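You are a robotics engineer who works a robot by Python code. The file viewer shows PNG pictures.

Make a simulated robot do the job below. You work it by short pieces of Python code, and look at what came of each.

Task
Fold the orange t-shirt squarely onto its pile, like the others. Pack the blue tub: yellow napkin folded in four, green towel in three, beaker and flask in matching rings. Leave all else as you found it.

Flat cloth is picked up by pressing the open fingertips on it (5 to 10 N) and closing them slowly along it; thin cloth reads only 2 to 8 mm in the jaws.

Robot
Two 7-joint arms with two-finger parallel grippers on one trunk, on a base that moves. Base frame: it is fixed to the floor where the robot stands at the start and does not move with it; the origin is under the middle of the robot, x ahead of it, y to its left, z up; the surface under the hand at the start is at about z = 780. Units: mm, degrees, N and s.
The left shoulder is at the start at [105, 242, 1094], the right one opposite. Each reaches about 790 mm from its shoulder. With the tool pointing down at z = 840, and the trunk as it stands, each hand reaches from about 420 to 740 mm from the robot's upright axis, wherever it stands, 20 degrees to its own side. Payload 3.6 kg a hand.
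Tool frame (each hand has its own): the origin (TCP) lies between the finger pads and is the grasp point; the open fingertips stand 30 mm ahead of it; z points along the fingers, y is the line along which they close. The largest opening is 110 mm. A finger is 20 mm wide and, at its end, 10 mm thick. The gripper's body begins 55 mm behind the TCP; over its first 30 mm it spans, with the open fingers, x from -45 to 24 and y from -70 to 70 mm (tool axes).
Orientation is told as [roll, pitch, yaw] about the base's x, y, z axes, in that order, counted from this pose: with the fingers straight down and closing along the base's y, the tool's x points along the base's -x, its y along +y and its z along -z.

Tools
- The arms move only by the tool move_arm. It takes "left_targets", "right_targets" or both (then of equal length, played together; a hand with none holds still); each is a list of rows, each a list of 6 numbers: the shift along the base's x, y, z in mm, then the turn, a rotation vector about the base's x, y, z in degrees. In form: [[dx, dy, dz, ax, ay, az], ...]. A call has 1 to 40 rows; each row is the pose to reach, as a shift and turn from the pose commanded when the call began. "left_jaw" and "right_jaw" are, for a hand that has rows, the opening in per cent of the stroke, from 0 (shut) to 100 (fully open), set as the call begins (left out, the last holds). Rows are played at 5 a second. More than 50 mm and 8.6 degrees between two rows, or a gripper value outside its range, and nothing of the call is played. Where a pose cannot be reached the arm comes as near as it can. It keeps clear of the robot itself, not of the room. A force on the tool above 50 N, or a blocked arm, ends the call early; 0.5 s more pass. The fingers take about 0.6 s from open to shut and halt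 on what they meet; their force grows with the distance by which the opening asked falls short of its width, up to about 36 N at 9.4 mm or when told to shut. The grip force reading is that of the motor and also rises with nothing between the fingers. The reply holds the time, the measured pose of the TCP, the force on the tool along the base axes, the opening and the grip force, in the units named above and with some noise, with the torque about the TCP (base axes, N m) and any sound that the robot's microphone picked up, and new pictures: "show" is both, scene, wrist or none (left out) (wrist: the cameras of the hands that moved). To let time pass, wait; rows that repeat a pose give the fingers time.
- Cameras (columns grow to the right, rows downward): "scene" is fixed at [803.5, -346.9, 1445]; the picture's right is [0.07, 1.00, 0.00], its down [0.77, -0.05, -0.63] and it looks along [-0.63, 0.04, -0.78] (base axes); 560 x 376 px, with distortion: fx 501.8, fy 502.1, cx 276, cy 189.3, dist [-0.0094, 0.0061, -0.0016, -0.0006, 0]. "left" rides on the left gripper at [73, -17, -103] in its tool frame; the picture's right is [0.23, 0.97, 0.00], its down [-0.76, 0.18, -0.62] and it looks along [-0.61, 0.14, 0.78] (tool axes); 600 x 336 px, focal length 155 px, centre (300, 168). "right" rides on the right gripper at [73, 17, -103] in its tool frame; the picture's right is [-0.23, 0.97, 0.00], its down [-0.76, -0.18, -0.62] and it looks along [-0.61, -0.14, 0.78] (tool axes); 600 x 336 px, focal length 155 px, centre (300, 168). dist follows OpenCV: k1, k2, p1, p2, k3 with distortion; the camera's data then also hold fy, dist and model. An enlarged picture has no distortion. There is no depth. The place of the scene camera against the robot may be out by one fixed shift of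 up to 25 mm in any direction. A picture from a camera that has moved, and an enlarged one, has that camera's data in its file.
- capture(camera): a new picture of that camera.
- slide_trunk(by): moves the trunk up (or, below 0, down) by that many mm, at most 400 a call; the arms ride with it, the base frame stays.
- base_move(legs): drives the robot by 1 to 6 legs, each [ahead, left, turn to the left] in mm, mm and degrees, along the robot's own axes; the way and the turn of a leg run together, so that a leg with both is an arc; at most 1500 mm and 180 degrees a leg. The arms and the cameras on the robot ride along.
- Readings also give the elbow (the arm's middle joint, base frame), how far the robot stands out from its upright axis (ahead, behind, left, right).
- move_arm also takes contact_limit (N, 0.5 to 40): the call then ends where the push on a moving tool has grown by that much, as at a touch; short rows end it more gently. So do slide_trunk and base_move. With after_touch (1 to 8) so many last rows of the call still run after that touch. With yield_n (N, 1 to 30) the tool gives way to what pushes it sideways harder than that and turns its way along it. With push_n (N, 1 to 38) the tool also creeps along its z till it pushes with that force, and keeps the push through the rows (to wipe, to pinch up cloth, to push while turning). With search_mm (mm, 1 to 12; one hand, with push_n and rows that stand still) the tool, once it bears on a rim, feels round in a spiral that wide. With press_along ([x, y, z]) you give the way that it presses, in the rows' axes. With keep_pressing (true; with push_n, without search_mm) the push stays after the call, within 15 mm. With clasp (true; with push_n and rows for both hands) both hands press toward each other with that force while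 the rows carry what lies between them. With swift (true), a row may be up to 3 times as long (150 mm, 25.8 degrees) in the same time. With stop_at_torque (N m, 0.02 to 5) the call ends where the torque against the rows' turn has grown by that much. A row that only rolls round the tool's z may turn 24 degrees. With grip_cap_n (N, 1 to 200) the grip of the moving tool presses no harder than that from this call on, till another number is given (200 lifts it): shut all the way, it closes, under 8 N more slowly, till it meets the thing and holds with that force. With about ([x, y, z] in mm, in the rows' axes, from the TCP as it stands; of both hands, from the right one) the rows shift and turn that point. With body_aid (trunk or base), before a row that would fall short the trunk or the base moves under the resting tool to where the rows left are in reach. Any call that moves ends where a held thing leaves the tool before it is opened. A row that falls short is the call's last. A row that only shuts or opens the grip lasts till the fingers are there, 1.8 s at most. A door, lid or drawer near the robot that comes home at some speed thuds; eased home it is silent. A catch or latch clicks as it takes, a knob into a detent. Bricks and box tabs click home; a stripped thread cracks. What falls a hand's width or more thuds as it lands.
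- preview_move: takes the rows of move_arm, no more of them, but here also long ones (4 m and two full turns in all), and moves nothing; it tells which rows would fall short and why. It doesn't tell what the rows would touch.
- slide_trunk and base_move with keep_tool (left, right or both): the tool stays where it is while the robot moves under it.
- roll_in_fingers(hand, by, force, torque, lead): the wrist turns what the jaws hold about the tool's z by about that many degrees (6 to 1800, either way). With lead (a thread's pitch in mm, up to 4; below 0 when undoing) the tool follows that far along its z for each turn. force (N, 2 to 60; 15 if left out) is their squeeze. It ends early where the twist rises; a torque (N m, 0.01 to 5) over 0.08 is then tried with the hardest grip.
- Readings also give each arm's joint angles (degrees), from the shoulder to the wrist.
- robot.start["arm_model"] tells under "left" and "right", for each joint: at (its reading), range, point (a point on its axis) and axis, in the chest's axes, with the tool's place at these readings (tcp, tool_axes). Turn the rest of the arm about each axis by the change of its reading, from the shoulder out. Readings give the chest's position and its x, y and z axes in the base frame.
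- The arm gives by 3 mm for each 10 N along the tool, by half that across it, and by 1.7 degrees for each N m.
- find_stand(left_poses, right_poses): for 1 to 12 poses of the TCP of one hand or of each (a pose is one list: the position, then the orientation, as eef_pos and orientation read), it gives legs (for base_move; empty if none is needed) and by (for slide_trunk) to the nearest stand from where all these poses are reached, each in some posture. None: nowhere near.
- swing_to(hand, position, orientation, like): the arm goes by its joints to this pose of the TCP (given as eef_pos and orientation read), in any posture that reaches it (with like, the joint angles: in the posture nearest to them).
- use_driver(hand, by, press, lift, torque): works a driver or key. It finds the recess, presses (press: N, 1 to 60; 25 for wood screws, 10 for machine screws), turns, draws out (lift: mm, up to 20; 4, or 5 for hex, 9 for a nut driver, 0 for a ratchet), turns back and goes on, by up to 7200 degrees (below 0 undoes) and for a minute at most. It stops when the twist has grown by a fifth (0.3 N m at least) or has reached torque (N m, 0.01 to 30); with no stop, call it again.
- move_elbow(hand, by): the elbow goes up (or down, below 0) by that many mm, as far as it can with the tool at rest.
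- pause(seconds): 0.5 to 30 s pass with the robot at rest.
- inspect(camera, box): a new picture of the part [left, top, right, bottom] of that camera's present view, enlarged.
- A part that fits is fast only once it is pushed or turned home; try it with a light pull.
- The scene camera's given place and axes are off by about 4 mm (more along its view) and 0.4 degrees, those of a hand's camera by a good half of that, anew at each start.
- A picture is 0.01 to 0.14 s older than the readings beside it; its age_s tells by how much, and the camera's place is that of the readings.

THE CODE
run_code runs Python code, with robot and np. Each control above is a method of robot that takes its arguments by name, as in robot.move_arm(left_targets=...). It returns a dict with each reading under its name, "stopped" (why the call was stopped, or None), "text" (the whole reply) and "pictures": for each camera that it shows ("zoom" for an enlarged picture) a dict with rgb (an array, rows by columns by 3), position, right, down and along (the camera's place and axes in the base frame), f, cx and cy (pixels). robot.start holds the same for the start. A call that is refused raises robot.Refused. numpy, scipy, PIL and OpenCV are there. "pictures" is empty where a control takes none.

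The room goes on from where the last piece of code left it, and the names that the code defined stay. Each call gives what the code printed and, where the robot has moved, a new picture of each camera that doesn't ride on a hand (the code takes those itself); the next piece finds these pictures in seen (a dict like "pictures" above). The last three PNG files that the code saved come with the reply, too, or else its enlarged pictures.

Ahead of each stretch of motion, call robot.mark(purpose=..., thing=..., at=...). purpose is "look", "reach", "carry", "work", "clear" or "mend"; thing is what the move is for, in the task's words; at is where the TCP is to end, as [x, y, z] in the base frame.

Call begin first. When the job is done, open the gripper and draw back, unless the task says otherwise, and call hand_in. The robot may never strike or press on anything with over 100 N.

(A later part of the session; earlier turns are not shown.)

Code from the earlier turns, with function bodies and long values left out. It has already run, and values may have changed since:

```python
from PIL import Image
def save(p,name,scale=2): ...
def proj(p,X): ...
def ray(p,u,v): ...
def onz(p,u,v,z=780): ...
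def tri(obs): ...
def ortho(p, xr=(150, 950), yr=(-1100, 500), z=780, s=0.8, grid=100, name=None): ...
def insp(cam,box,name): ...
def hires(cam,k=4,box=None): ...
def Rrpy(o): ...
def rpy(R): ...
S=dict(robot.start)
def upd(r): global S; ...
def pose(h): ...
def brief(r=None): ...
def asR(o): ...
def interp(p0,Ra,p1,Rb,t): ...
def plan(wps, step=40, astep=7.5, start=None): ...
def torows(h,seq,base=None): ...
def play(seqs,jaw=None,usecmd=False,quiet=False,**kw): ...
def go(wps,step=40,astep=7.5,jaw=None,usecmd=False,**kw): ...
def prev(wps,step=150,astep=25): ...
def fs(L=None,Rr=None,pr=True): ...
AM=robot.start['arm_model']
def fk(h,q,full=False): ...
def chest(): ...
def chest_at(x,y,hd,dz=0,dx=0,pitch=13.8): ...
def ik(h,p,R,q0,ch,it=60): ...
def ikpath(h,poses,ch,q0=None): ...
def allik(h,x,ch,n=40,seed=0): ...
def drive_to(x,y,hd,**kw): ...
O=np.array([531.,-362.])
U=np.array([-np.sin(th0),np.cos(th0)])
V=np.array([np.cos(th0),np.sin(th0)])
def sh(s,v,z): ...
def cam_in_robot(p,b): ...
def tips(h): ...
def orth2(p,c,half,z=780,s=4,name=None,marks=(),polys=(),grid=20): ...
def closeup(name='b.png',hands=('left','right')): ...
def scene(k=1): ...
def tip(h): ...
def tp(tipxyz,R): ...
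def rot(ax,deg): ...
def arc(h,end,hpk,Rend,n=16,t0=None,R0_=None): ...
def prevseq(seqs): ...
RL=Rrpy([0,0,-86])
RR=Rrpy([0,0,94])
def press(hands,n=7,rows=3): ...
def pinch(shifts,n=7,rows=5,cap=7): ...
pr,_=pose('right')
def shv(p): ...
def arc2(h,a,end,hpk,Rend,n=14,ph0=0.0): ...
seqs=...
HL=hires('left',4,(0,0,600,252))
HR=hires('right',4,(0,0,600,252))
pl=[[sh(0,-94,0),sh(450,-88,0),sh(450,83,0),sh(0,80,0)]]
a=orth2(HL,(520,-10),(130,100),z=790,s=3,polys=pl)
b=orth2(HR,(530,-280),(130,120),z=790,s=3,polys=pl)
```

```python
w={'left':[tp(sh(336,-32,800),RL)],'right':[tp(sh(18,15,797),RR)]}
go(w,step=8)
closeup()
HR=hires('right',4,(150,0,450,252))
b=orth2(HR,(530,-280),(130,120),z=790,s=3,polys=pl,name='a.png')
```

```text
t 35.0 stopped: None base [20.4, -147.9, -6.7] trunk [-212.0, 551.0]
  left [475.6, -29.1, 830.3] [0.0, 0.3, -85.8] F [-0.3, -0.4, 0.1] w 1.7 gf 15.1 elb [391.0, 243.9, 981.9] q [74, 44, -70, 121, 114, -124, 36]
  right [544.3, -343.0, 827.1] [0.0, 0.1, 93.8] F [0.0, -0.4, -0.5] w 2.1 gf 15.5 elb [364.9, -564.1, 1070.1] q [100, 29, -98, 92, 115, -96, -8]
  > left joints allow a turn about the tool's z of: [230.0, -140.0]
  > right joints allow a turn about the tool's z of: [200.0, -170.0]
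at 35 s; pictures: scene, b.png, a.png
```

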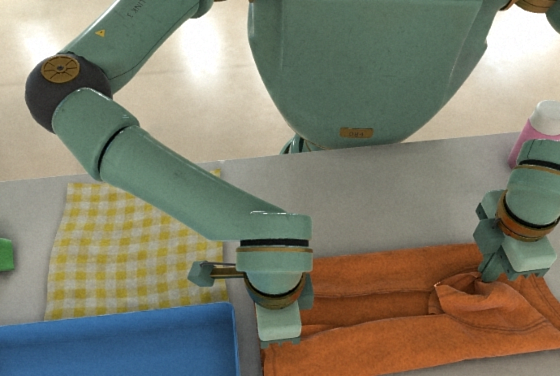

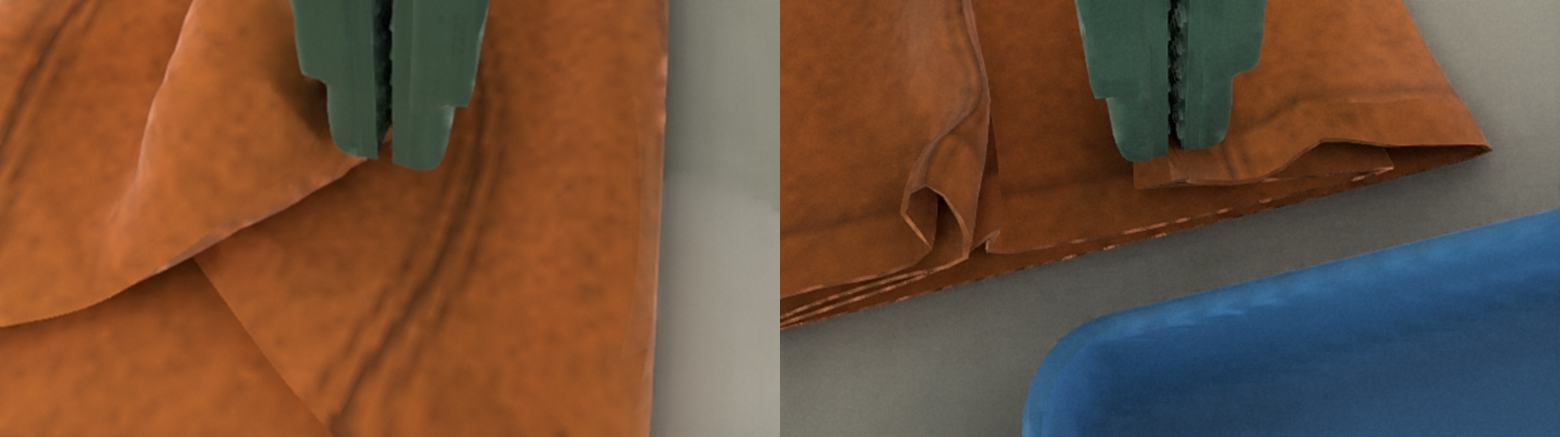

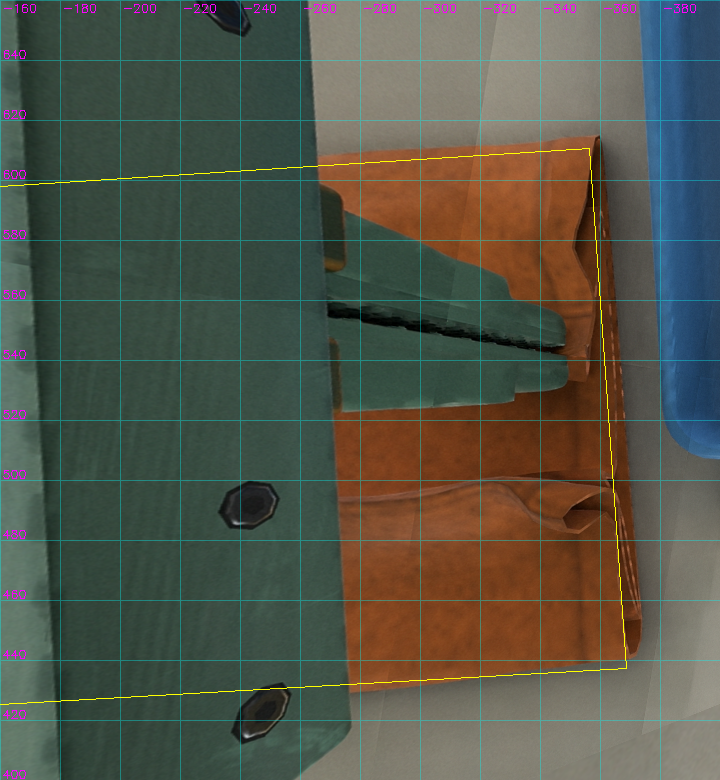

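```python
robot.mark(purpose='clear',thing='orange t-shirt, far side fold',at=[400,-35,880])
w={'left':[tp(sh(334,-42,798),RL),tp(sh(334,-78,796),RL),tp(sh(334,-95,802),RL),tp(sh(345,-100,870),RL)],
   'right':[tp(sh(18,14,799),RR),tp(sh(18,10,815),RR),tp(sh(22,4,830),RR),tp(sh(50,-15,885),RR)]}
seqs=plan(w,step=[5,9,9,28])
if prevseq(seqs):
    play(seqs,jaw={'left':24,'right':22})
    HL=hires('left',4,(0,0,600,252)); HR=hires('right',4,(0,0,600,252))
    a=orth2(HL,(500,-20),(130,130),z=792,s=2.5,polys=pl); b=orth2(HR,(520,-260),(130,130),z=790,s=2.5,polys=pl)
    Image.fromarray(np.hstack([a,b])).save('b.png')
    orth2(scene(2),(490,-130),(130,280),z=788,s=2.2,name='a.png',polys=pl,grid=50)
```

```text
every row is in reach
t 38.5 stopped: None base [20.4, -147.9, -6.7] trunk [-212.0, 551.0]
  left [407.0, -24.8, 900.1] [0.4, 0.2, -86.2] F [-0.5, 0.0, -0.2] w 26.8 gf 0.1 elb [398.9, 258.0, 1034.9] q [86, 48, -72, 138, 130, -127, 54]
  right [512.4, -313.2, 915.0] [0.0, 0.1, 93.9] F [0.0, -0.1, -0.2] w 24.1 gf 0.1 elb [365.1, -561.0, 1133.2] q [112, 28, -99, 101, 128, -101, 3]
  > left joints allow a turn about the tool's z of: [250.0, -130.0]
  > right joints allow a turn about the tool's z of: [200.0, -210.0]
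at 39 s; pictures: scene, b.png, a.png
```

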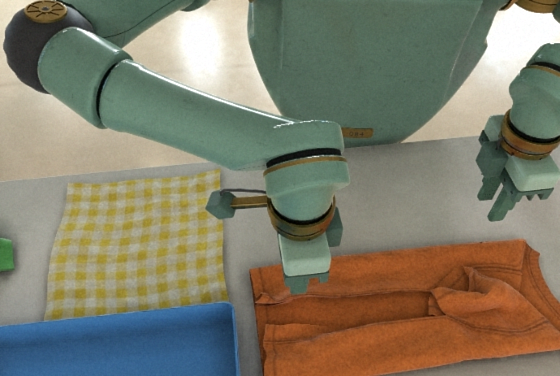

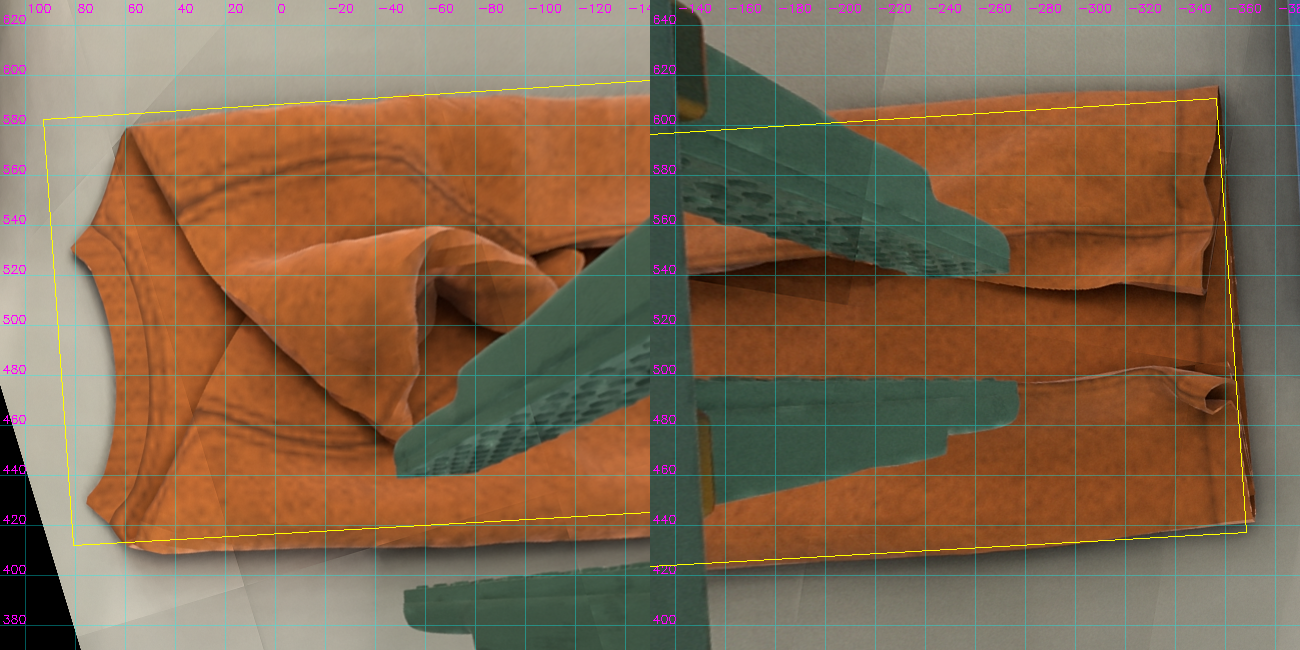

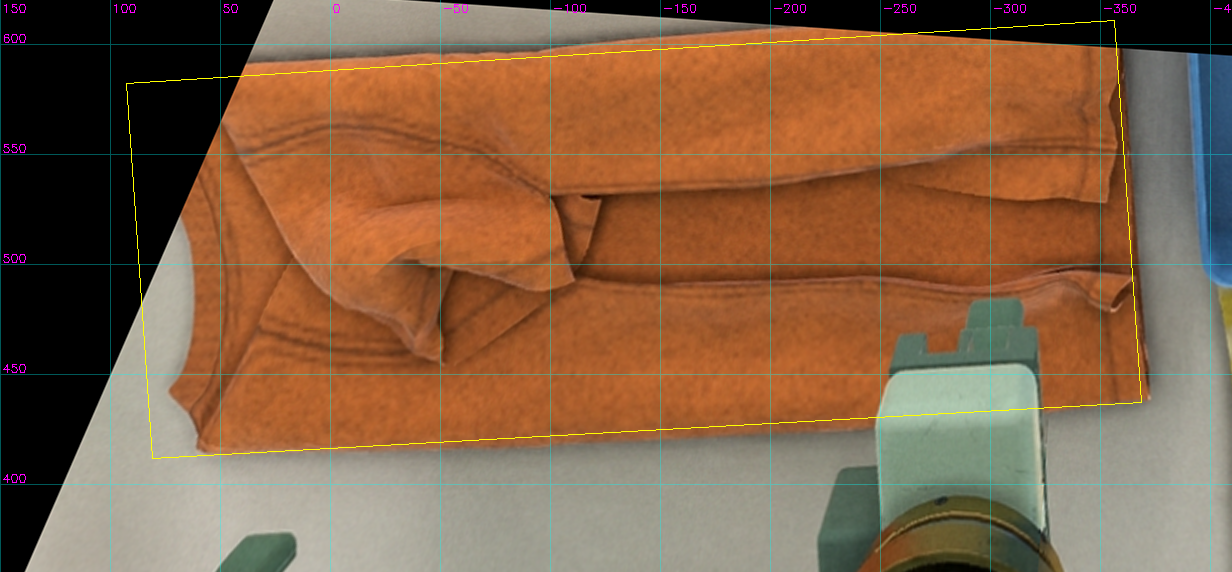

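```python
def bestik(h,p,R,ch,n=6,seed=1,q0=None):
    rng=np.random.default_rng(seed); rg=np.array(AM[h]['range']); best=None
    qb=np.array(S[h+'_joint angles'] if q0 is None else q0,float)
    for i in range(n):
        qq=qb if i==0 else np.clip(qb+rng.normal(0,30,7),rg[:,0],rg[:,1])
        q,e,a,el=ik(h,p,R,qq,ch,80)
        if best is None or e+3*a<best[1]+3*best[2]-0.5: best=(q,e,a,el)
        if e<1 and a<1: break
    return best
def RLf(lean=10): return rot(U,lean)@Rrpy([0,0,-176])
def RRn(lean=10): return rot(U,-lean)@Rrpy([0,0,4])
def chk(b,items):
    ch=chest_at(*b); s=''
    for h,(p,R) in items:
        q,e,a,el=bestik(h,p,R,ch)
        s+='\n    %s %s err %.0f %.0f q %s el %s'%(h,np.round(p).tolist(),e,a,q.round().astype(int).tolist(),el.round().astype(int).tolist())
    print(b,s)
pick=[('left',tp(sh(395,60,785),RLf())),('right',tp(sh(402,-72,785),RRn()))]
top=[('left',tp(sh(215,60,965),RLf())),('right',tp(sh(215,-72,965),RRn()))]
end=[('left',tp(sh(0,60,800),RLf())),('right',tp(sh(0,-72,800),RRn()))]
for b in [(15,20,-20),(15,60,-25),(15,0,-15),(10,100,-35)]: chk(b,pick+top)
for b in [(25,-250,-20),(25,-200,-25),(25,-290,-15),(20,-160,-35)]: chk(b,top+end)
```

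```text
(15, 20, -20) 
    left [568.0, 37.0, 815.0] err 0 0 q [63, 33, -47, 95, 124, -144, -52] el [455, 278, 931]
    right [426.0, 34.0, 815.0] err 0 0 q [111, -18, -113, 90, 108, -75, 107] el [343, -228, 1120]
    left [581.0, -143.0, 995.0] err 0 0 q [97, 3, -55, 59, 147, -162, -31] el [489, 96, 1072]
    right [439.0, -153.0, 995.0] err 0 0 q [135, 17, -107, 109, 131, -82, 87] el [260, -396, 1247]
(15, 60, -25) 
    left [568.0, 37.0, 815.0] err 0 0 q [62, 36, -47, 96, 123, -141, -49] el [475, 290, 933]
    right [426.0, 34.0, 815.0] err 0 0 q [110, -17, -112, 91, 107, -75, 102] el [320, -224, 1116]
    left [581.0, -143.0, 995.0] err 0 0 q [97, 4, -53, 57, 146, -162, -29] el [496, 100, 1072]
    right [439.0, -153.0, 995.0] err 0 0 q [133, 16, -106, 105, 131, -84, 79] el [229, -377, 1237]
(15, 0, -15) 
    left [568.0, 37.0, 815.0] err 0 0 q [64, 28, -48, 91, 124, -148, -54] el [438, 266, 928]
    right [426.0, 34.0, 815.0] err 0 0 q [112, -16, -114, 92, 108, -75, 112] el [364, -229, 1124]
    left [581.0, -143.0, 995.0] err 0 0 q [97, -2, -54, 54, 145, -162, -36] el [470, 88, 1077]
    right [439.0, -153.0, 995.0] err 0 0 q [137, 20, -109, 114, 131, -82, 92] el [283, -408, 1252]
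(10, 100, -35) 
    left [568.0, 37.0, 815.0] err 0 0 q [59, 46, -45, 101, 122, -134, -49] el [501, 305, 946]
    right [426.0, 34.0, 815.0] err 0 0 q [107, -21, -110, 84, 107, -77, 90] el [266, -210, 1099]
    left [581.0, -143.0, 995.0] err 0 0 q [96, 16, -55, 64, 147, -159, -26] el [520, 109, 1069]
    right [439.0, -153.0, 995.0] err 0 0 q [129, 8, -104, 92, 133, -86, 67] el [184, -336, 1221]
(25, -250, -20) 
    left [581.0, -143.0, 995.0] err 0 0 q [96, 55, -64, 102, 162, -150, -44] el [478, 94, 1081]
    right [439.0, -153.0, 995.0] err 56 11 q [125, -21, -91, 76, 127, -96, 112] el [334, -475, 1197]
    left [596.0, -357.0, 830.0] err 0 0 q [71, 10, -46, 72, 116, -149, -51] el [474, -122, 942]
    right [454.0, -367.0, 830.0] err 0 0 q [112, 5, -113, 104, 104, -76, 99] el [334, -622, 1129]
(25, -200, -25) 
    left [581.0, -143.0, 995.0] err 0 0 q [95, 55, -62, 104, 162, -150, -38] el [505, 106, 1077]
    right [439.0, -153.0, 995.0] err 34 7 q [131, -21, -95, 79, 132, -89, 102] el [304, -447, 1219]
    left [596.0, -357.0, 830.0] err 0 0 q [72, 10, -45, 69, 113, -146, -50] el [485, -114, 946]
    right [454.0, -367.0, 830.0] err 0 0 q [111, 7, -112, 102, 104, -76, 90] el [296, -608, 1122]
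(25, -290, -15) 
    left [581.0, -143.0, 995.0] err 0 0 q [98, 52, -65, 98, 162, -152, -49] el [455, 80, 1083]
    right [439.0, -153.0, 995.0] err 31 7 q [127, -21, -92, 80, 128, -92, 112] el [350, -486, 1204]
    left [596.0, -357.0, 830.0] err 0 0 q [71, 8, -46, 72, 116, -151, -53] el [459, -133, 941]
    right [454.0, -367.0, 830.0] err 0 0 q [114, 4, -114, 106, 104, -75, 106] el [366, -628, 1135]
(20, -160, -35) 
    left [581.0, -143.0, 995.0] err 0 0 q [92, 66, -58, 109, 162, -147, -36] el [524, 114, 1077]
    right [439.0, -153.0, 995.0] err 64 12 q [120, -21, -86, 78, 122, -99, 102] el [266, -461, 1176]
    left [596.0, -357.0, 830.0] err 0 0 q [71, 21, -45, 75, 116, -142, -47] el [511, -100, 948]
    right [454.0, -367.0, 830.0] err 0 0 q [108, 0, -109, 91, 107, -76, 75] el [239, -575, 1109]
at 39 s; pictures: none, as the robot has not moved
```

```python
top=[('left',tp(sh(190,60,955),RLf())),('right',tp(sh(190,-72,955),RRn()))]
chk((10,0,-21),pick+top); chk((22,-150,-21),top+end)
robot.mark(purpose='reach',thing='orange t-shirt, shoulder corners',at=tp(sh(395,60,785),RLf())[0].round().tolist())
drive_to(8,0,-21)
w={'left':[tp(sh(395,70,880),rot(U,6)@Rrpy([0,0,-150])),tp(sh(395,60,835),RLf())],
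   'right':[tp(sh(300,-80,885),rot(U,-6)@Rrpy([0,0,30])),tp(sh(402,-72,835),RRn())]}
seqs=plan(w,step=45,astep=8); prevseq(seqs)
```

```text
(10, 0, -21) 
    left [568.0, 37.0, 815.0] err 0 0 q [61, 38, -46, 97, 124, -143, -55] el [449, 276, 935]
    right [426.0, 34.0, 815.0] err 0 0 q [104, -21, -108, 84, 106, -84, 107] el [334, -239, 1088]
    left [583.0, -168.0, 985.0] err 0 0 q [95, 4, -53, 58, 145, -162, -33] el [485, 69, 1065]
    right [441.0, -178.0, 985.0] err 0 0 q [133, 16, -108, 107, 130, -82, 85] el [256, -417, 1238]
(22, -150, -21) 
    left [583.0, -168.0, 985.0] err 0 0 q [93, 34, -59, 91, 160, -158, -29] el [515, 80, 1056]
    right [441.0, -178.0, 985.0] err 0 0 q [137, -9, -104, 95, 135, -80, 95] el [303, -438, 1253]
    left [596.0, -357.0, 830.0] err 0 0 q [78, -9, -38, 43, 91, -136, -69] el [449, -131, 983]
    right [454.0, -367.0, 830.0] err 0 0 q [111, 21, -112, 109, 102, -77, 87] el [284, -603, 1119]
t 40.3 stopped: None base [12.0, -1.8, -20.1] trunk [-213.0, 550.0]
  left [414.3, 30.3, 900.4] [0.3, -0.2, -99.9] F [-0.4, 0.1, -0.1] w 26.8 gf 0.1 elb [472.8, 308.0, 1033.8] q [86, 48, -72, 138, 130, -127, 53]
  right [448.6, -275.0, 915.2] [0.0, 0.1, 80.3] F [0.0, 0.3, -0.1] w 24.1 gf 0.0 elb [247.0, -482.0, 1133.0] q [112, 28, -99, 101, 128, -101, 3]
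every row is in reach
at 40 s; pictures: scene
```

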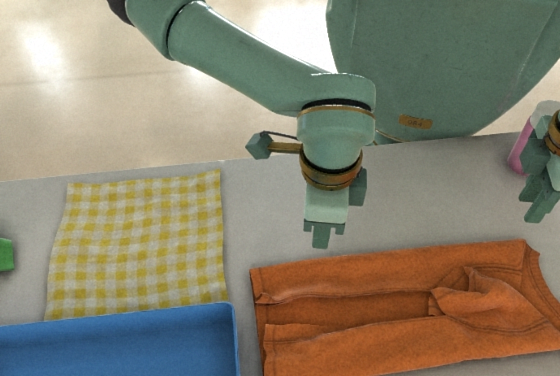

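```python
play(seqs,jaw={'left':28,'right':28})
HL=hires('left',4,(150,0,450,252)); HR=hires('right',4,(150,0,450,252))
a=orth2(HL,(560,30),80,z=790,polys=tips('left')); b=orth2(HR,(450,30),80,z=790,polys=tips('right'))
Image.fromarray(np.hstack([a,b])).save('a.png')
Image.fromarray(np.hstack([HL['rgb'][200:1000,800:1600][::-1,::-1],HR['rgb'][200:1000,800:1600][::-1,::-1]])).save('b.png')
```

```text
t 43.0 stopped: None base [12.0, -1.7, -20.2] trunk [-213.0, 550.0]
  left [568.1, 36.6, 863.5] [0.2, -10.2, -176.3] F [-0.3, 0.0, 0.0] w 30.8 gf 0.0 elb [466.1, 287.0, 983.0] q [73, 42, -55, 98, 133, -140, -53]
  right [426.2, 33.5, 864.1] [0.0, -9.8, 4.0] F [-0.3, -0.2, -0.1] w 31.2 gf 0.1 elb [328.1, -231.0, 1157.1] q [118, -22, -109, 86, 118, -77, 104]
  > left joints allow a turn about the tool's z of: [130.0, -270.0]
  > right joints allow a turn about the tool's z of: [70.0, -290.0]
at 43 s; pictures: scene, a.png, b.png
```

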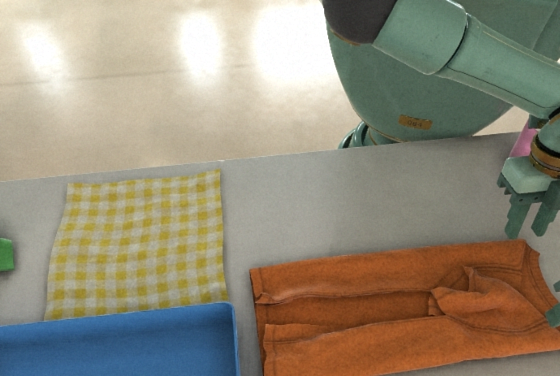

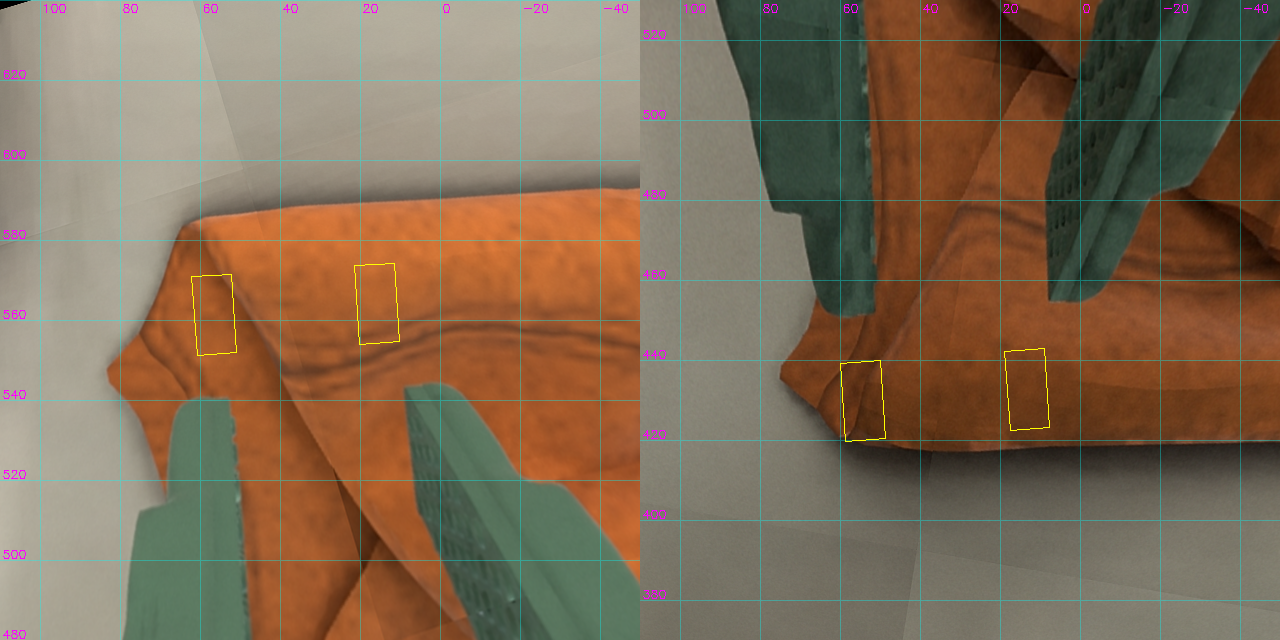

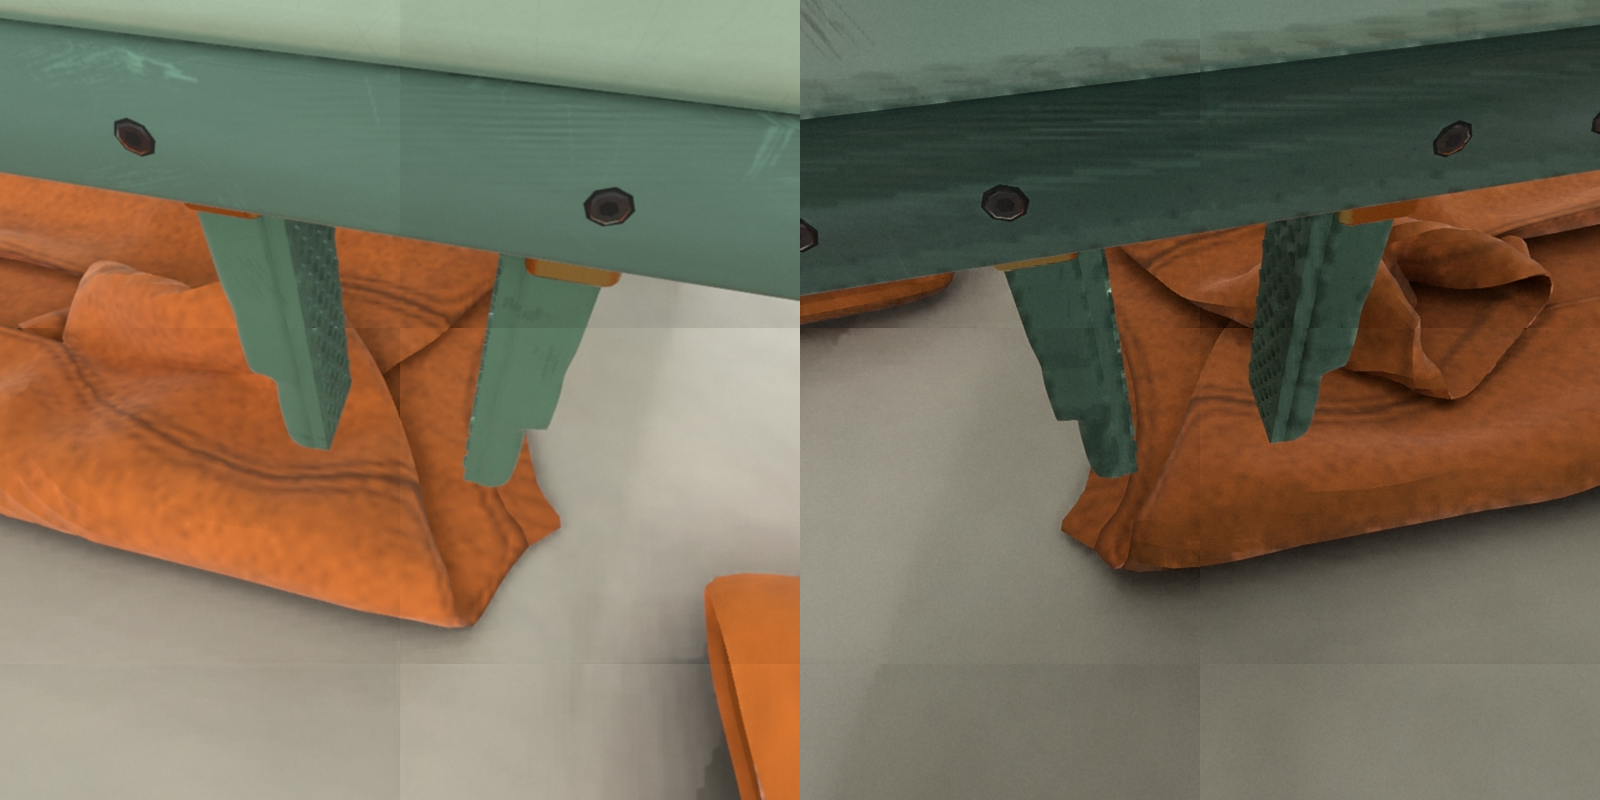

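```python
go({'left':[tp(sh(398,61,789),RLf())],'right':[tp(sh(406,-68,792),RRn())]},step=18,quiet=True,grip_cap_n=7)
brief(press(['left','right'],8))
pinch({'left':[0,0],'right':[0,0]},n=8,rows=3)
closeup()
print(tip('left'),tip('right'),shv(tip('left')),shv(tip('right')))
```

```text
t 45.1 stopped: None base [12.0, -1.7, -20.2] trunk [-213.0, 550.0]
  left [568.3, 39.4, 813.9] [0.3, -9.6, -175.6] F [1.0, 0.5, 6.2] w 30.8 gf 0.1 elb [449.0, 284.0, 948.2] q [64, 39, -50, 96, 122, -136, -59]
  right [430.1, 37.7, 819.1] [-0.2, -10.2, 4.0] F [-0.9, -0.3, 6.7] w 31.2 gf 0.0 elb [334.1, -232.1, 1094.9] q [105, -22, -108, 83, 107, -83, 106]
  > left joints allow a turn about the tool's z of: [130.0, -250.0]
  > right joints allow a turn about the tool's z of: [60.0, -280.0]
t 47.7 stopped: None base [12.0, -1.7, -20.2] trunk [-213.0, 550.0]
  left [567.8, 37.9, 813.8] [0.4, -9.8, -175.9] F [-1.2, -1.8, 9.2] w 3.2 gf 6.5 elb [449.2, 283.0, 947.9] q [64, 39, -50, 96, 122, -136, -59]
  right [430.3, 37.7, 818.9] [-0.3, -10.4, 3.9] F [0.1, -1.7, 8.4] w 3.4 gf 12.4 elb [334.1, -231.3, 1095.0] q [105, -22, -108, 82, 107, -83, 106]
  > left joints allow a turn about the tool's z of: [130.0, -250.0]
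  > right joints allow a turn about the tool's z of: [60.0, -280.0]
[562.7218815   37.32602076 784.23848346] [435.7136431   37.91162165 789.39326035] (np.float64(396.14047604834445), np.float64(59.500183676293226)) (np.float64(405.58429729320864), np.float64(-67.15781958603613))
at 48 s; pictures: scene, b.png
```

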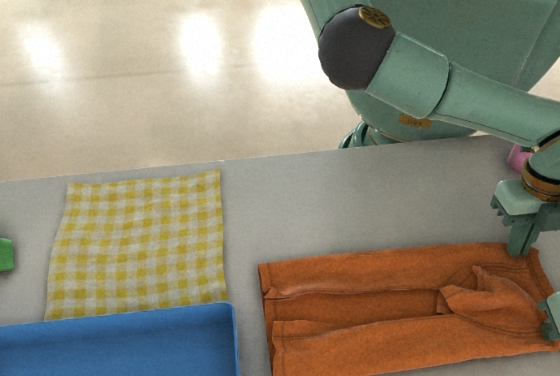

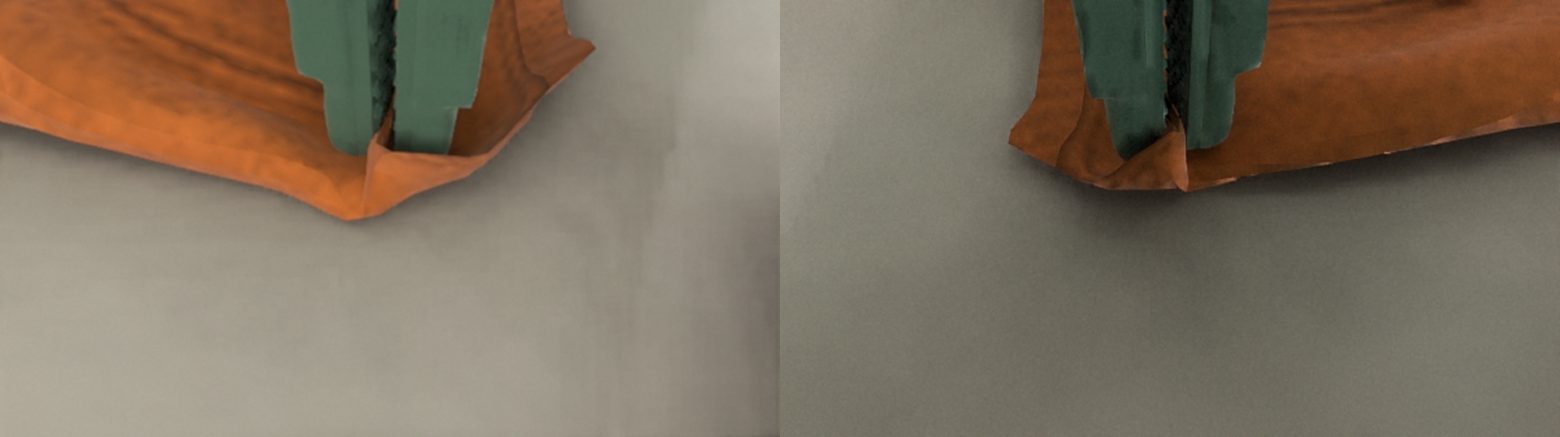

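```python
robot.mark(purpose='work',thing='orange t-shirt, fold in half',at=tp(sh(50,60,808),RLf())[0].round().tolist())
def supell(s0,c,s1,hh,z0,z1,p=1.45,n=200):
    out=[]
    for ph in np.linspace(0,np.pi,n):
        cs,sn=np.cos(ph),np.sin(ph); r=(abs(cs)**p+abs(sn)**p)**(-1/p)
        x=r*cs; y=r*sn
        out.append((c+x*(s0-c) if x>0 else c+x*(c-s1), (z0+(hh)*y) if x>0 else z1+(z0+hh-z1)*y))
    return np.array(out)
def resamp(Pts,step):
    d=np.r_[0,np.cumsum(np.linalg.norm(np.diff(Pts,axis=0),axis=1))]; n=max(1,int(np.ceil(d[-1]/step)))
    return np.array([np.interp(np.linspace(0,d[-1],n+1)[1:],d,Pts[:,k]) for k in range(Pts.shape[1])]).T
path=supell(401,217,55,170,786,812)
p1=resamp(path[path[:,0]>=190],24); p2=resamp(path[path[:,0]<192],22)
def two(ps): return {'left':[tp(sh(s-4,60,z-1),RLf()) for s,z in ps],'right':[tp(sh(s+4,-67,z+3),RRn()) for s,z in ps]}
seqs=two(p1)
if prevseq(seqs):
    play(seqs,grip_cap_n=20)
    closeup()
    z=insp('scene',[250,100,560,376],'a.png'); Image.fromarray(z['rgb']).resize((1120,752),Image.LANCZOS).save('a.png')
```

```text
every row is in reach
t 51.0 stopped: None base [12.0, -1.7, -20.2] trunk [-213.0, 550.0]
  left [583.0, -169.9, 974.1] [-0.8, -9.9, -175.6] F [-0.7, 0.1, -0.2] w 2.7 gf 21.6 elb [484.9, 79.0, 1090.8] q [101, 5, -69, 55, 140, -140, -50]
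  right [445.3, -172.3, 977.6] [0.4, -9.8, 4.1] F [0.2, -0.1, -0.2] w 2.5 gf 21.9 elb [274.1, -429.1, 1189.0] q [122, 17, -97, 106, 126, -94, 92]
  > left joints allow a turn about the tool's z of: [140.0, -250.0]
  > right joints allow a turn about the tool's z of: [130.0, -300.0]
at 52 s; pictures: scene, b.png, a.png
```

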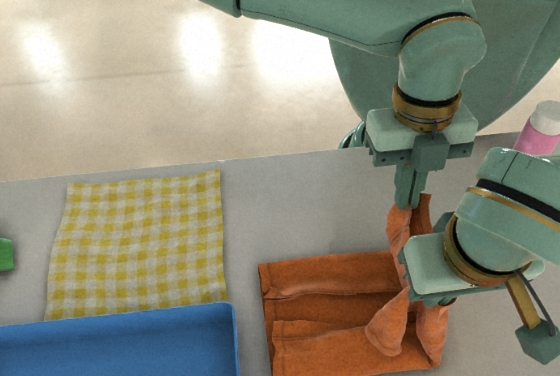

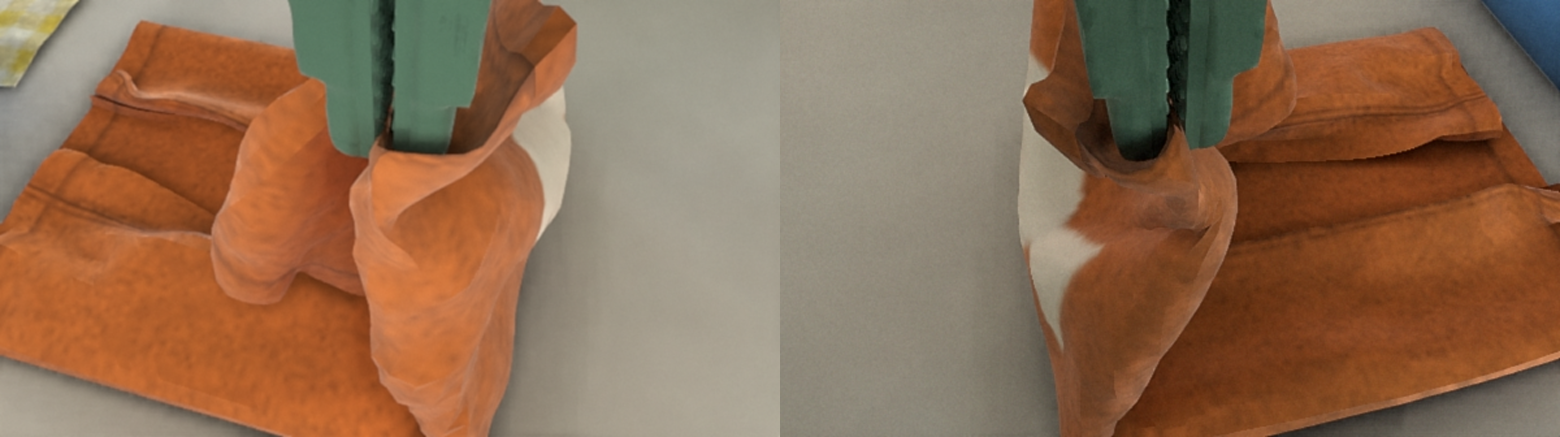

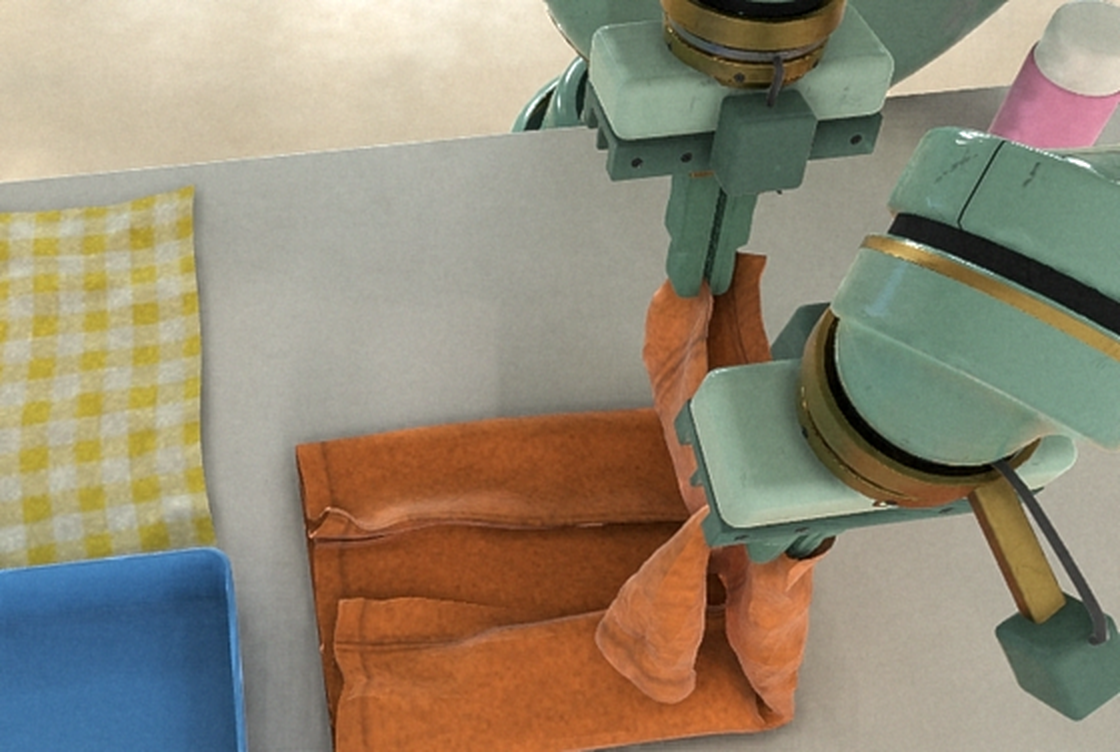

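```python
drive_to(20,-150,-21,keep_tool='both')
seqs=two(p2)
if prevseq(seqs):
    play(seqs)
    closeup()
    HL=hires('left',4,(0,0,600,252)); HR=hires('right',4,(0,0,600,252))
    pl=[[sh(11,-91,0),sh(217,-91,0),sh(217,83,0),sh(11,83,0)]]
    a=orth2(HL,(530,-250),(130,150),z=795,s=2.5,polys=pl); b=orth2(HR,(510,-250),(130,150),z=795,s=2.5,polys=pl)
    Image.fromarray(np.hstack([a,b])).save('a.png')
```

```text
t 56.7 stopped: None base [14.5, -145.7, -21.0] trunk [-213.0, 550.0]
  left [584.2, -164.2, 974.4] [-0.8, -10.2, -175.7] F [-0.7, -0.2, -0.1] w 2.7 gf 21.7 elb [510.0, 92.0, 1081.0] q [99, 36, -70, 89, 150, -141, -44]
  right [446.1, -167.4, 978.1] [0.3, -9.8, 4.2] F [0.1, -0.6, -0.6] w 2.5 gf 21.9 elb [321.0, -443.0, 1201.0] q [125, -9, -96, 92, 129, -93, 102]
every row is in reach
t 59.3 stopped: None base [14.5, -145.6, -21.0] trunk [-213.0, 550.0]
  left [592.6, -306.6, 841.0] [0.1, -10.0, -176.0] F [-1.1, 0.2, 0.3] w 2.7 gf 21.9 elb [487.9, -48.9, 1007.1] q [85, 8, -68, 60, 117, -124, -64]
  right [454.7, -308.5, 844.1] [-0.2, -10.0, 3.8] F [0.4, 0.0, 0.3] w 2.5 gf 22.6 elb [302.0, -561.0, 1112.0] q [108, 13, -106, 105, 104, -84, 94]
  > left joints allow a turn about the tool's z of: [120.0, -270.0]
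  > right joints allow a turn about the tool's z of: [80.0, -270.0]
at 63 s; pictures: scene, b.png, a.png
```

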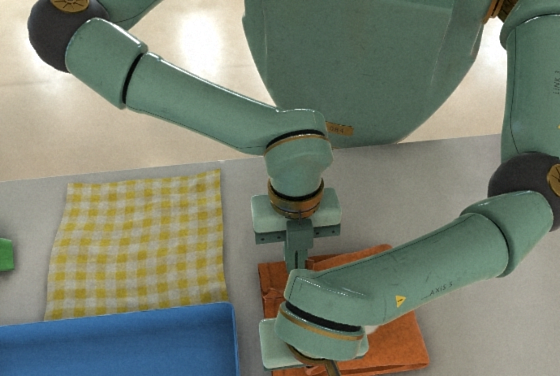

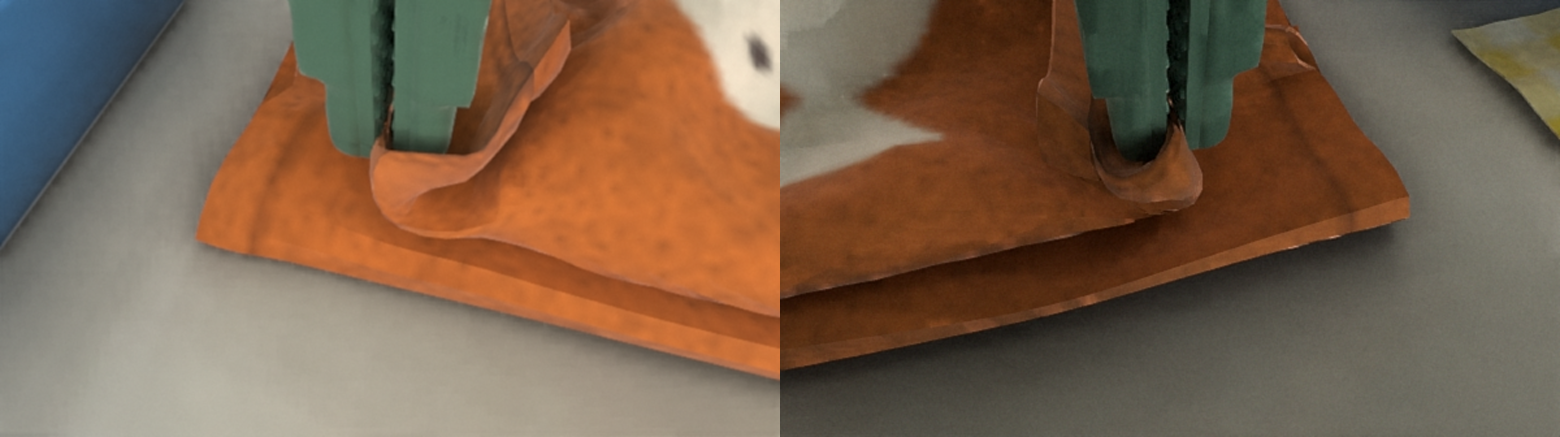

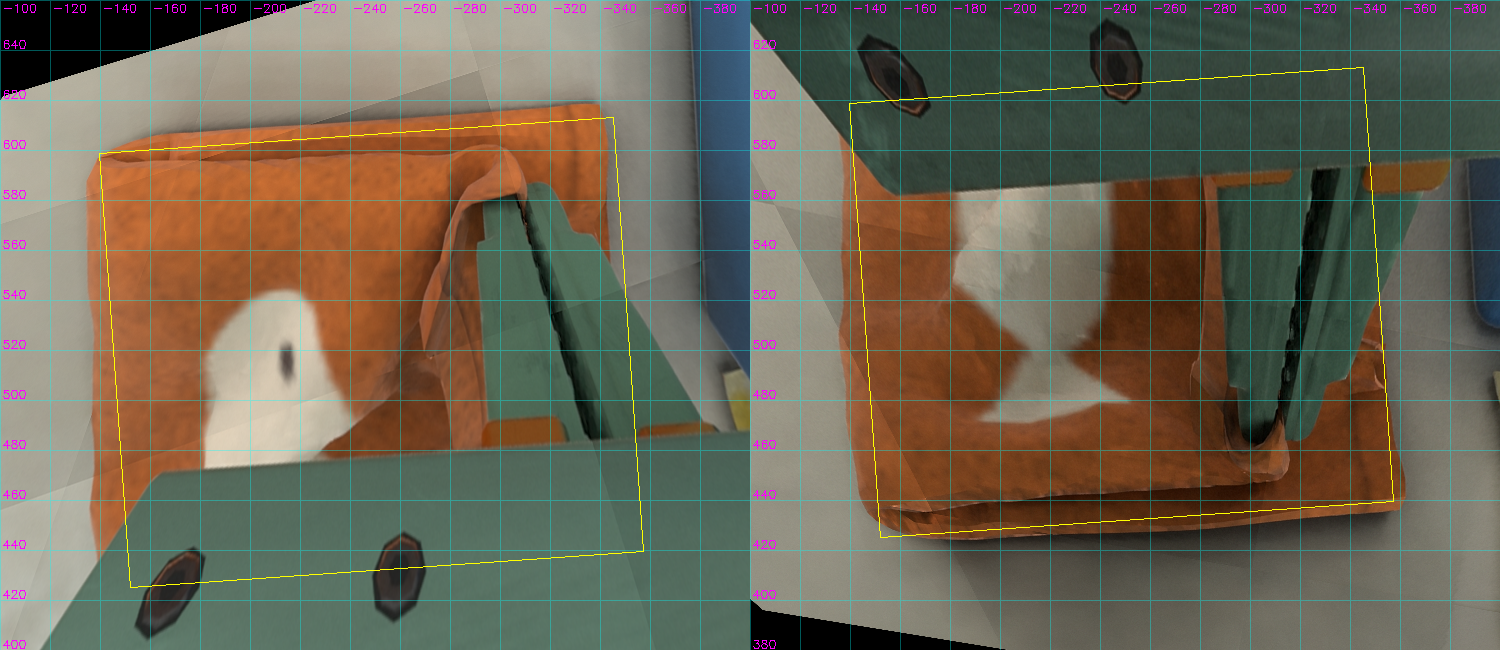

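```python
robot.mark(purpose='work',thing='orange t-shirt, smooth the collar edge',at=tp(sh(-5,60,803),RLf())[0].round().tolist())
def tl(a,R): return rot(V,-a)@R
print((tl(25,RLf()))[:,2])
w={'left':[tp(sh(44,61,806),tl(12,RLf())),tp(sh(20,61,805),tl(25,RLf())),tp(sh(-5,60,803),tl(25,RLf())),tp(sh(-3,60,835),tl(20,RLf()))],
   'right':[tp(sh(52,-68,810),tl(12,RRn())),tp(sh(20,-69,809),tl(25,RRn())),tp(sh(-22,-69,805),tl(25,RRn())),tp(sh(-20,-69,838),tl(20,RRn()))]}
seqs=plan(w,step=[5,10,10,18],astep=5)
if prevseq(seqs):
    play(seqs,jaw={'left':13,'right':13})
    closeup()
    HL=hires('left',4,(0,0,600,252)); HR=hires('right',4,(0,0,600,252))
    a=orth2(HL,(530,-250),(130,150),z=798,s=2.5,polys=pl); b=orth2(HR,(510,-250),(130,150),z=798,s=2.5,polys=pl)
    Image.fromarray(np.hstack([a,b])).save('a.png')
```

```text
[-0.14419269 -0.42729699 -0.89253894]
every row is in reach
t 66.2 stopped: None base [14.5, -145.6, -21.0] trunk [-213.0, 550.0]
  left [595.3, -350.3, 862.1] [20.4, -9.4, -179.3] F [-0.4, -0.1, 0.1] w 14.6 gf 0.1 elb [483.9, -35.0, 983.9] q [80, 10, -57, 66, 106, -107, -76]
  right [458.1, -377.2, 865.6] [-20.1, -9.5, 7.7] F [-0.2, -0.1, -0.1] w 14.4 gf 0.2 elb [300.1, -553.1, 1157.9] q [118, 11, -115, 106, 109, -96, 98]
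  > left joints allow a turn about the tool's z of: [100.0, -280.0]
  > right joints allow a turn about the tool's z of: [80.0, -290.0]
at 66 s; pictures: scene, b.png, a.png
```

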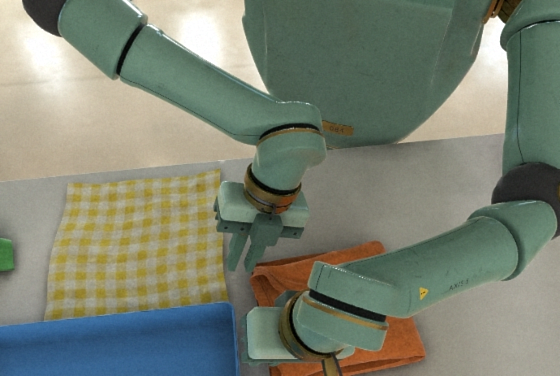

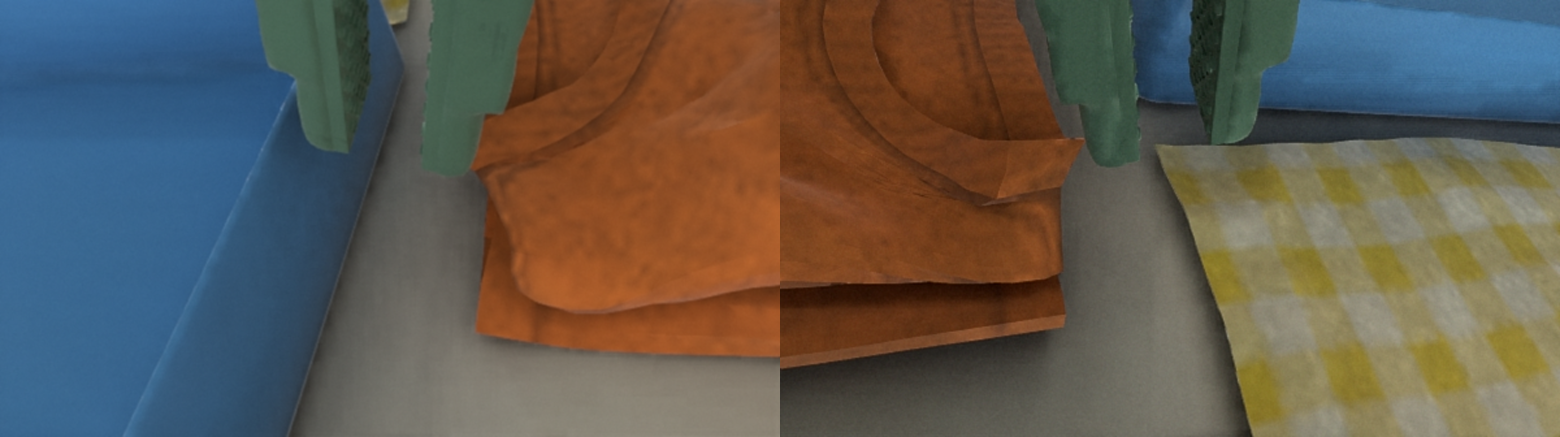

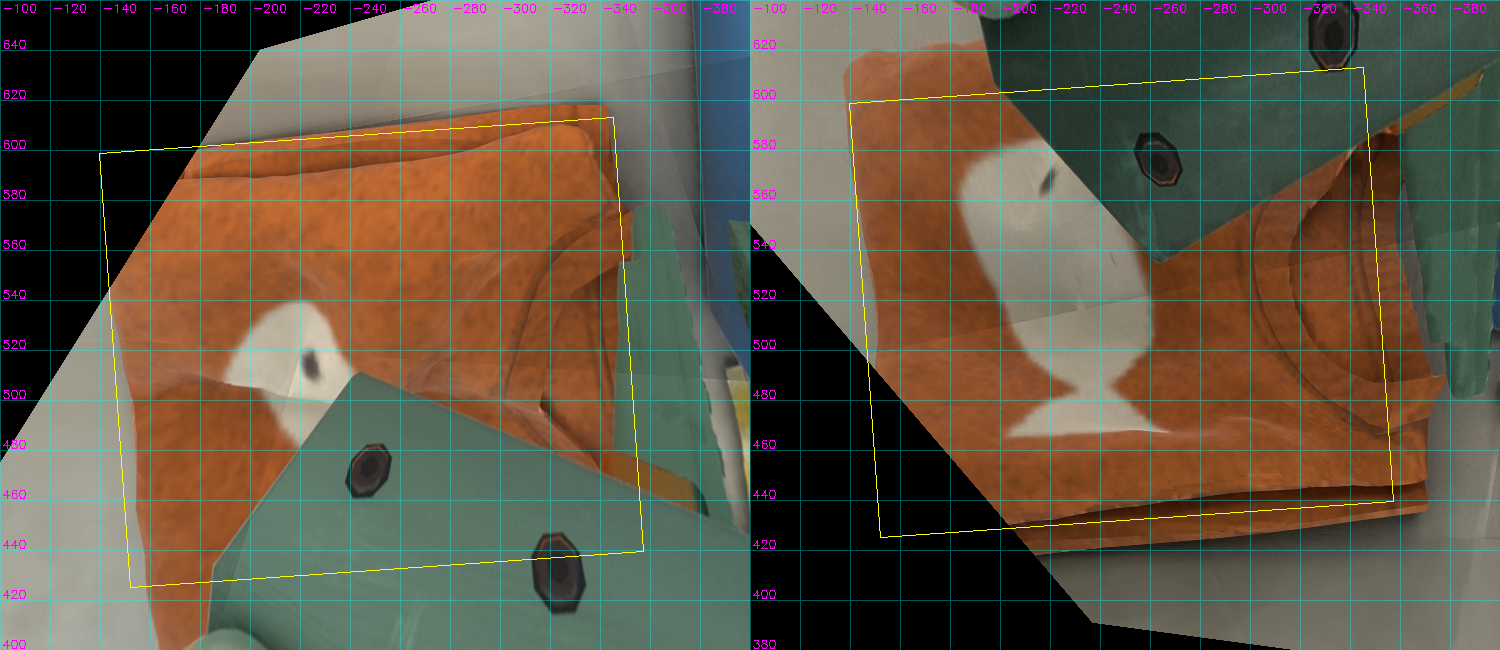

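```python
Rz=lambda a: rot([0,0,1],a)
robot.mark(purpose='reach',thing='folded orange t-shirt',at=[601,-297,818])
RL2=Rz(2.5)@RLf(); RR2=Rz(2.5)@RRn()
w={'left':[tp([594,-300,832],RL2),tp([594,-297,794],RL2)],'right':[tp([457,-332,835],RR2),tp([457,-330,798],RR2)]}
seqs=plan(w,step=[20,14],astep=6)
if prevseq(seqs):
    play(seqs,jaw={'left':44,'right':44},grip_cap_n=7,quiet=True)
    brief(press(['left','right'],9))
    closeup('a.png')
    pinch({'left':[0,0],'right':[0,0]},n=9,rows=3)
    closeup()
```

```text
every row is in reach
t 69.0 stopped: None base [14.5, -145.6, -21.0] trunk [-213.0, 550.0]
  left [597.8, -296.6, 817.1] [-0.1, -9.8, -173.6] F [0.8, 0.4, 4.7] w 48.6 gf 0.3 elb [485.1, -43.1, 993.1] q [82, 9, -67, 59, 113, -122, -66]
  right [452.4, -330.1, 823.2] [-0.1, -9.9, 6.4] F [-1.1, -0.2, 6.2] w 48.6 gf 0.0 elb [292.0, -579.1, 1096.0] q [105, 16, -108, 106, 101, -81, 89]
  > left joints allow a turn about the tool's z of: [110.0, -270.0]
  > right joints allow a turn about the tool's z of: [90.0, -260.0]
t 72.9 stopped: None base [14.5, -145.6, -21.0] trunk [-213.0, 550.0]
  left [597.3, -297.5, 816.7] [0.1, -10.3, -173.6] F [-0.4, 0.7, 10.1] w 15.0 gf 6.2 elb [484.9, -43.9, 993.0] q [82, 9, -66, 58, 113, -121, -66]
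  right [452.5, -329.8, 822.2] [-0.1, -10.1, 6.6] F [-0.5, -0.7, 8.6] w 14.4 gf 4.2 elb [291.9, -579.1, 1094.9] q [105, 16, -108, 106, 100, -81, 88]
  > left joints allow a turn about the tool's z of: [110.0, -270.0]
  > right joints allow a turn about the tool's z of: [90.0, -260.0]
at 73 s; pictures: scene, a.png, b.png
```

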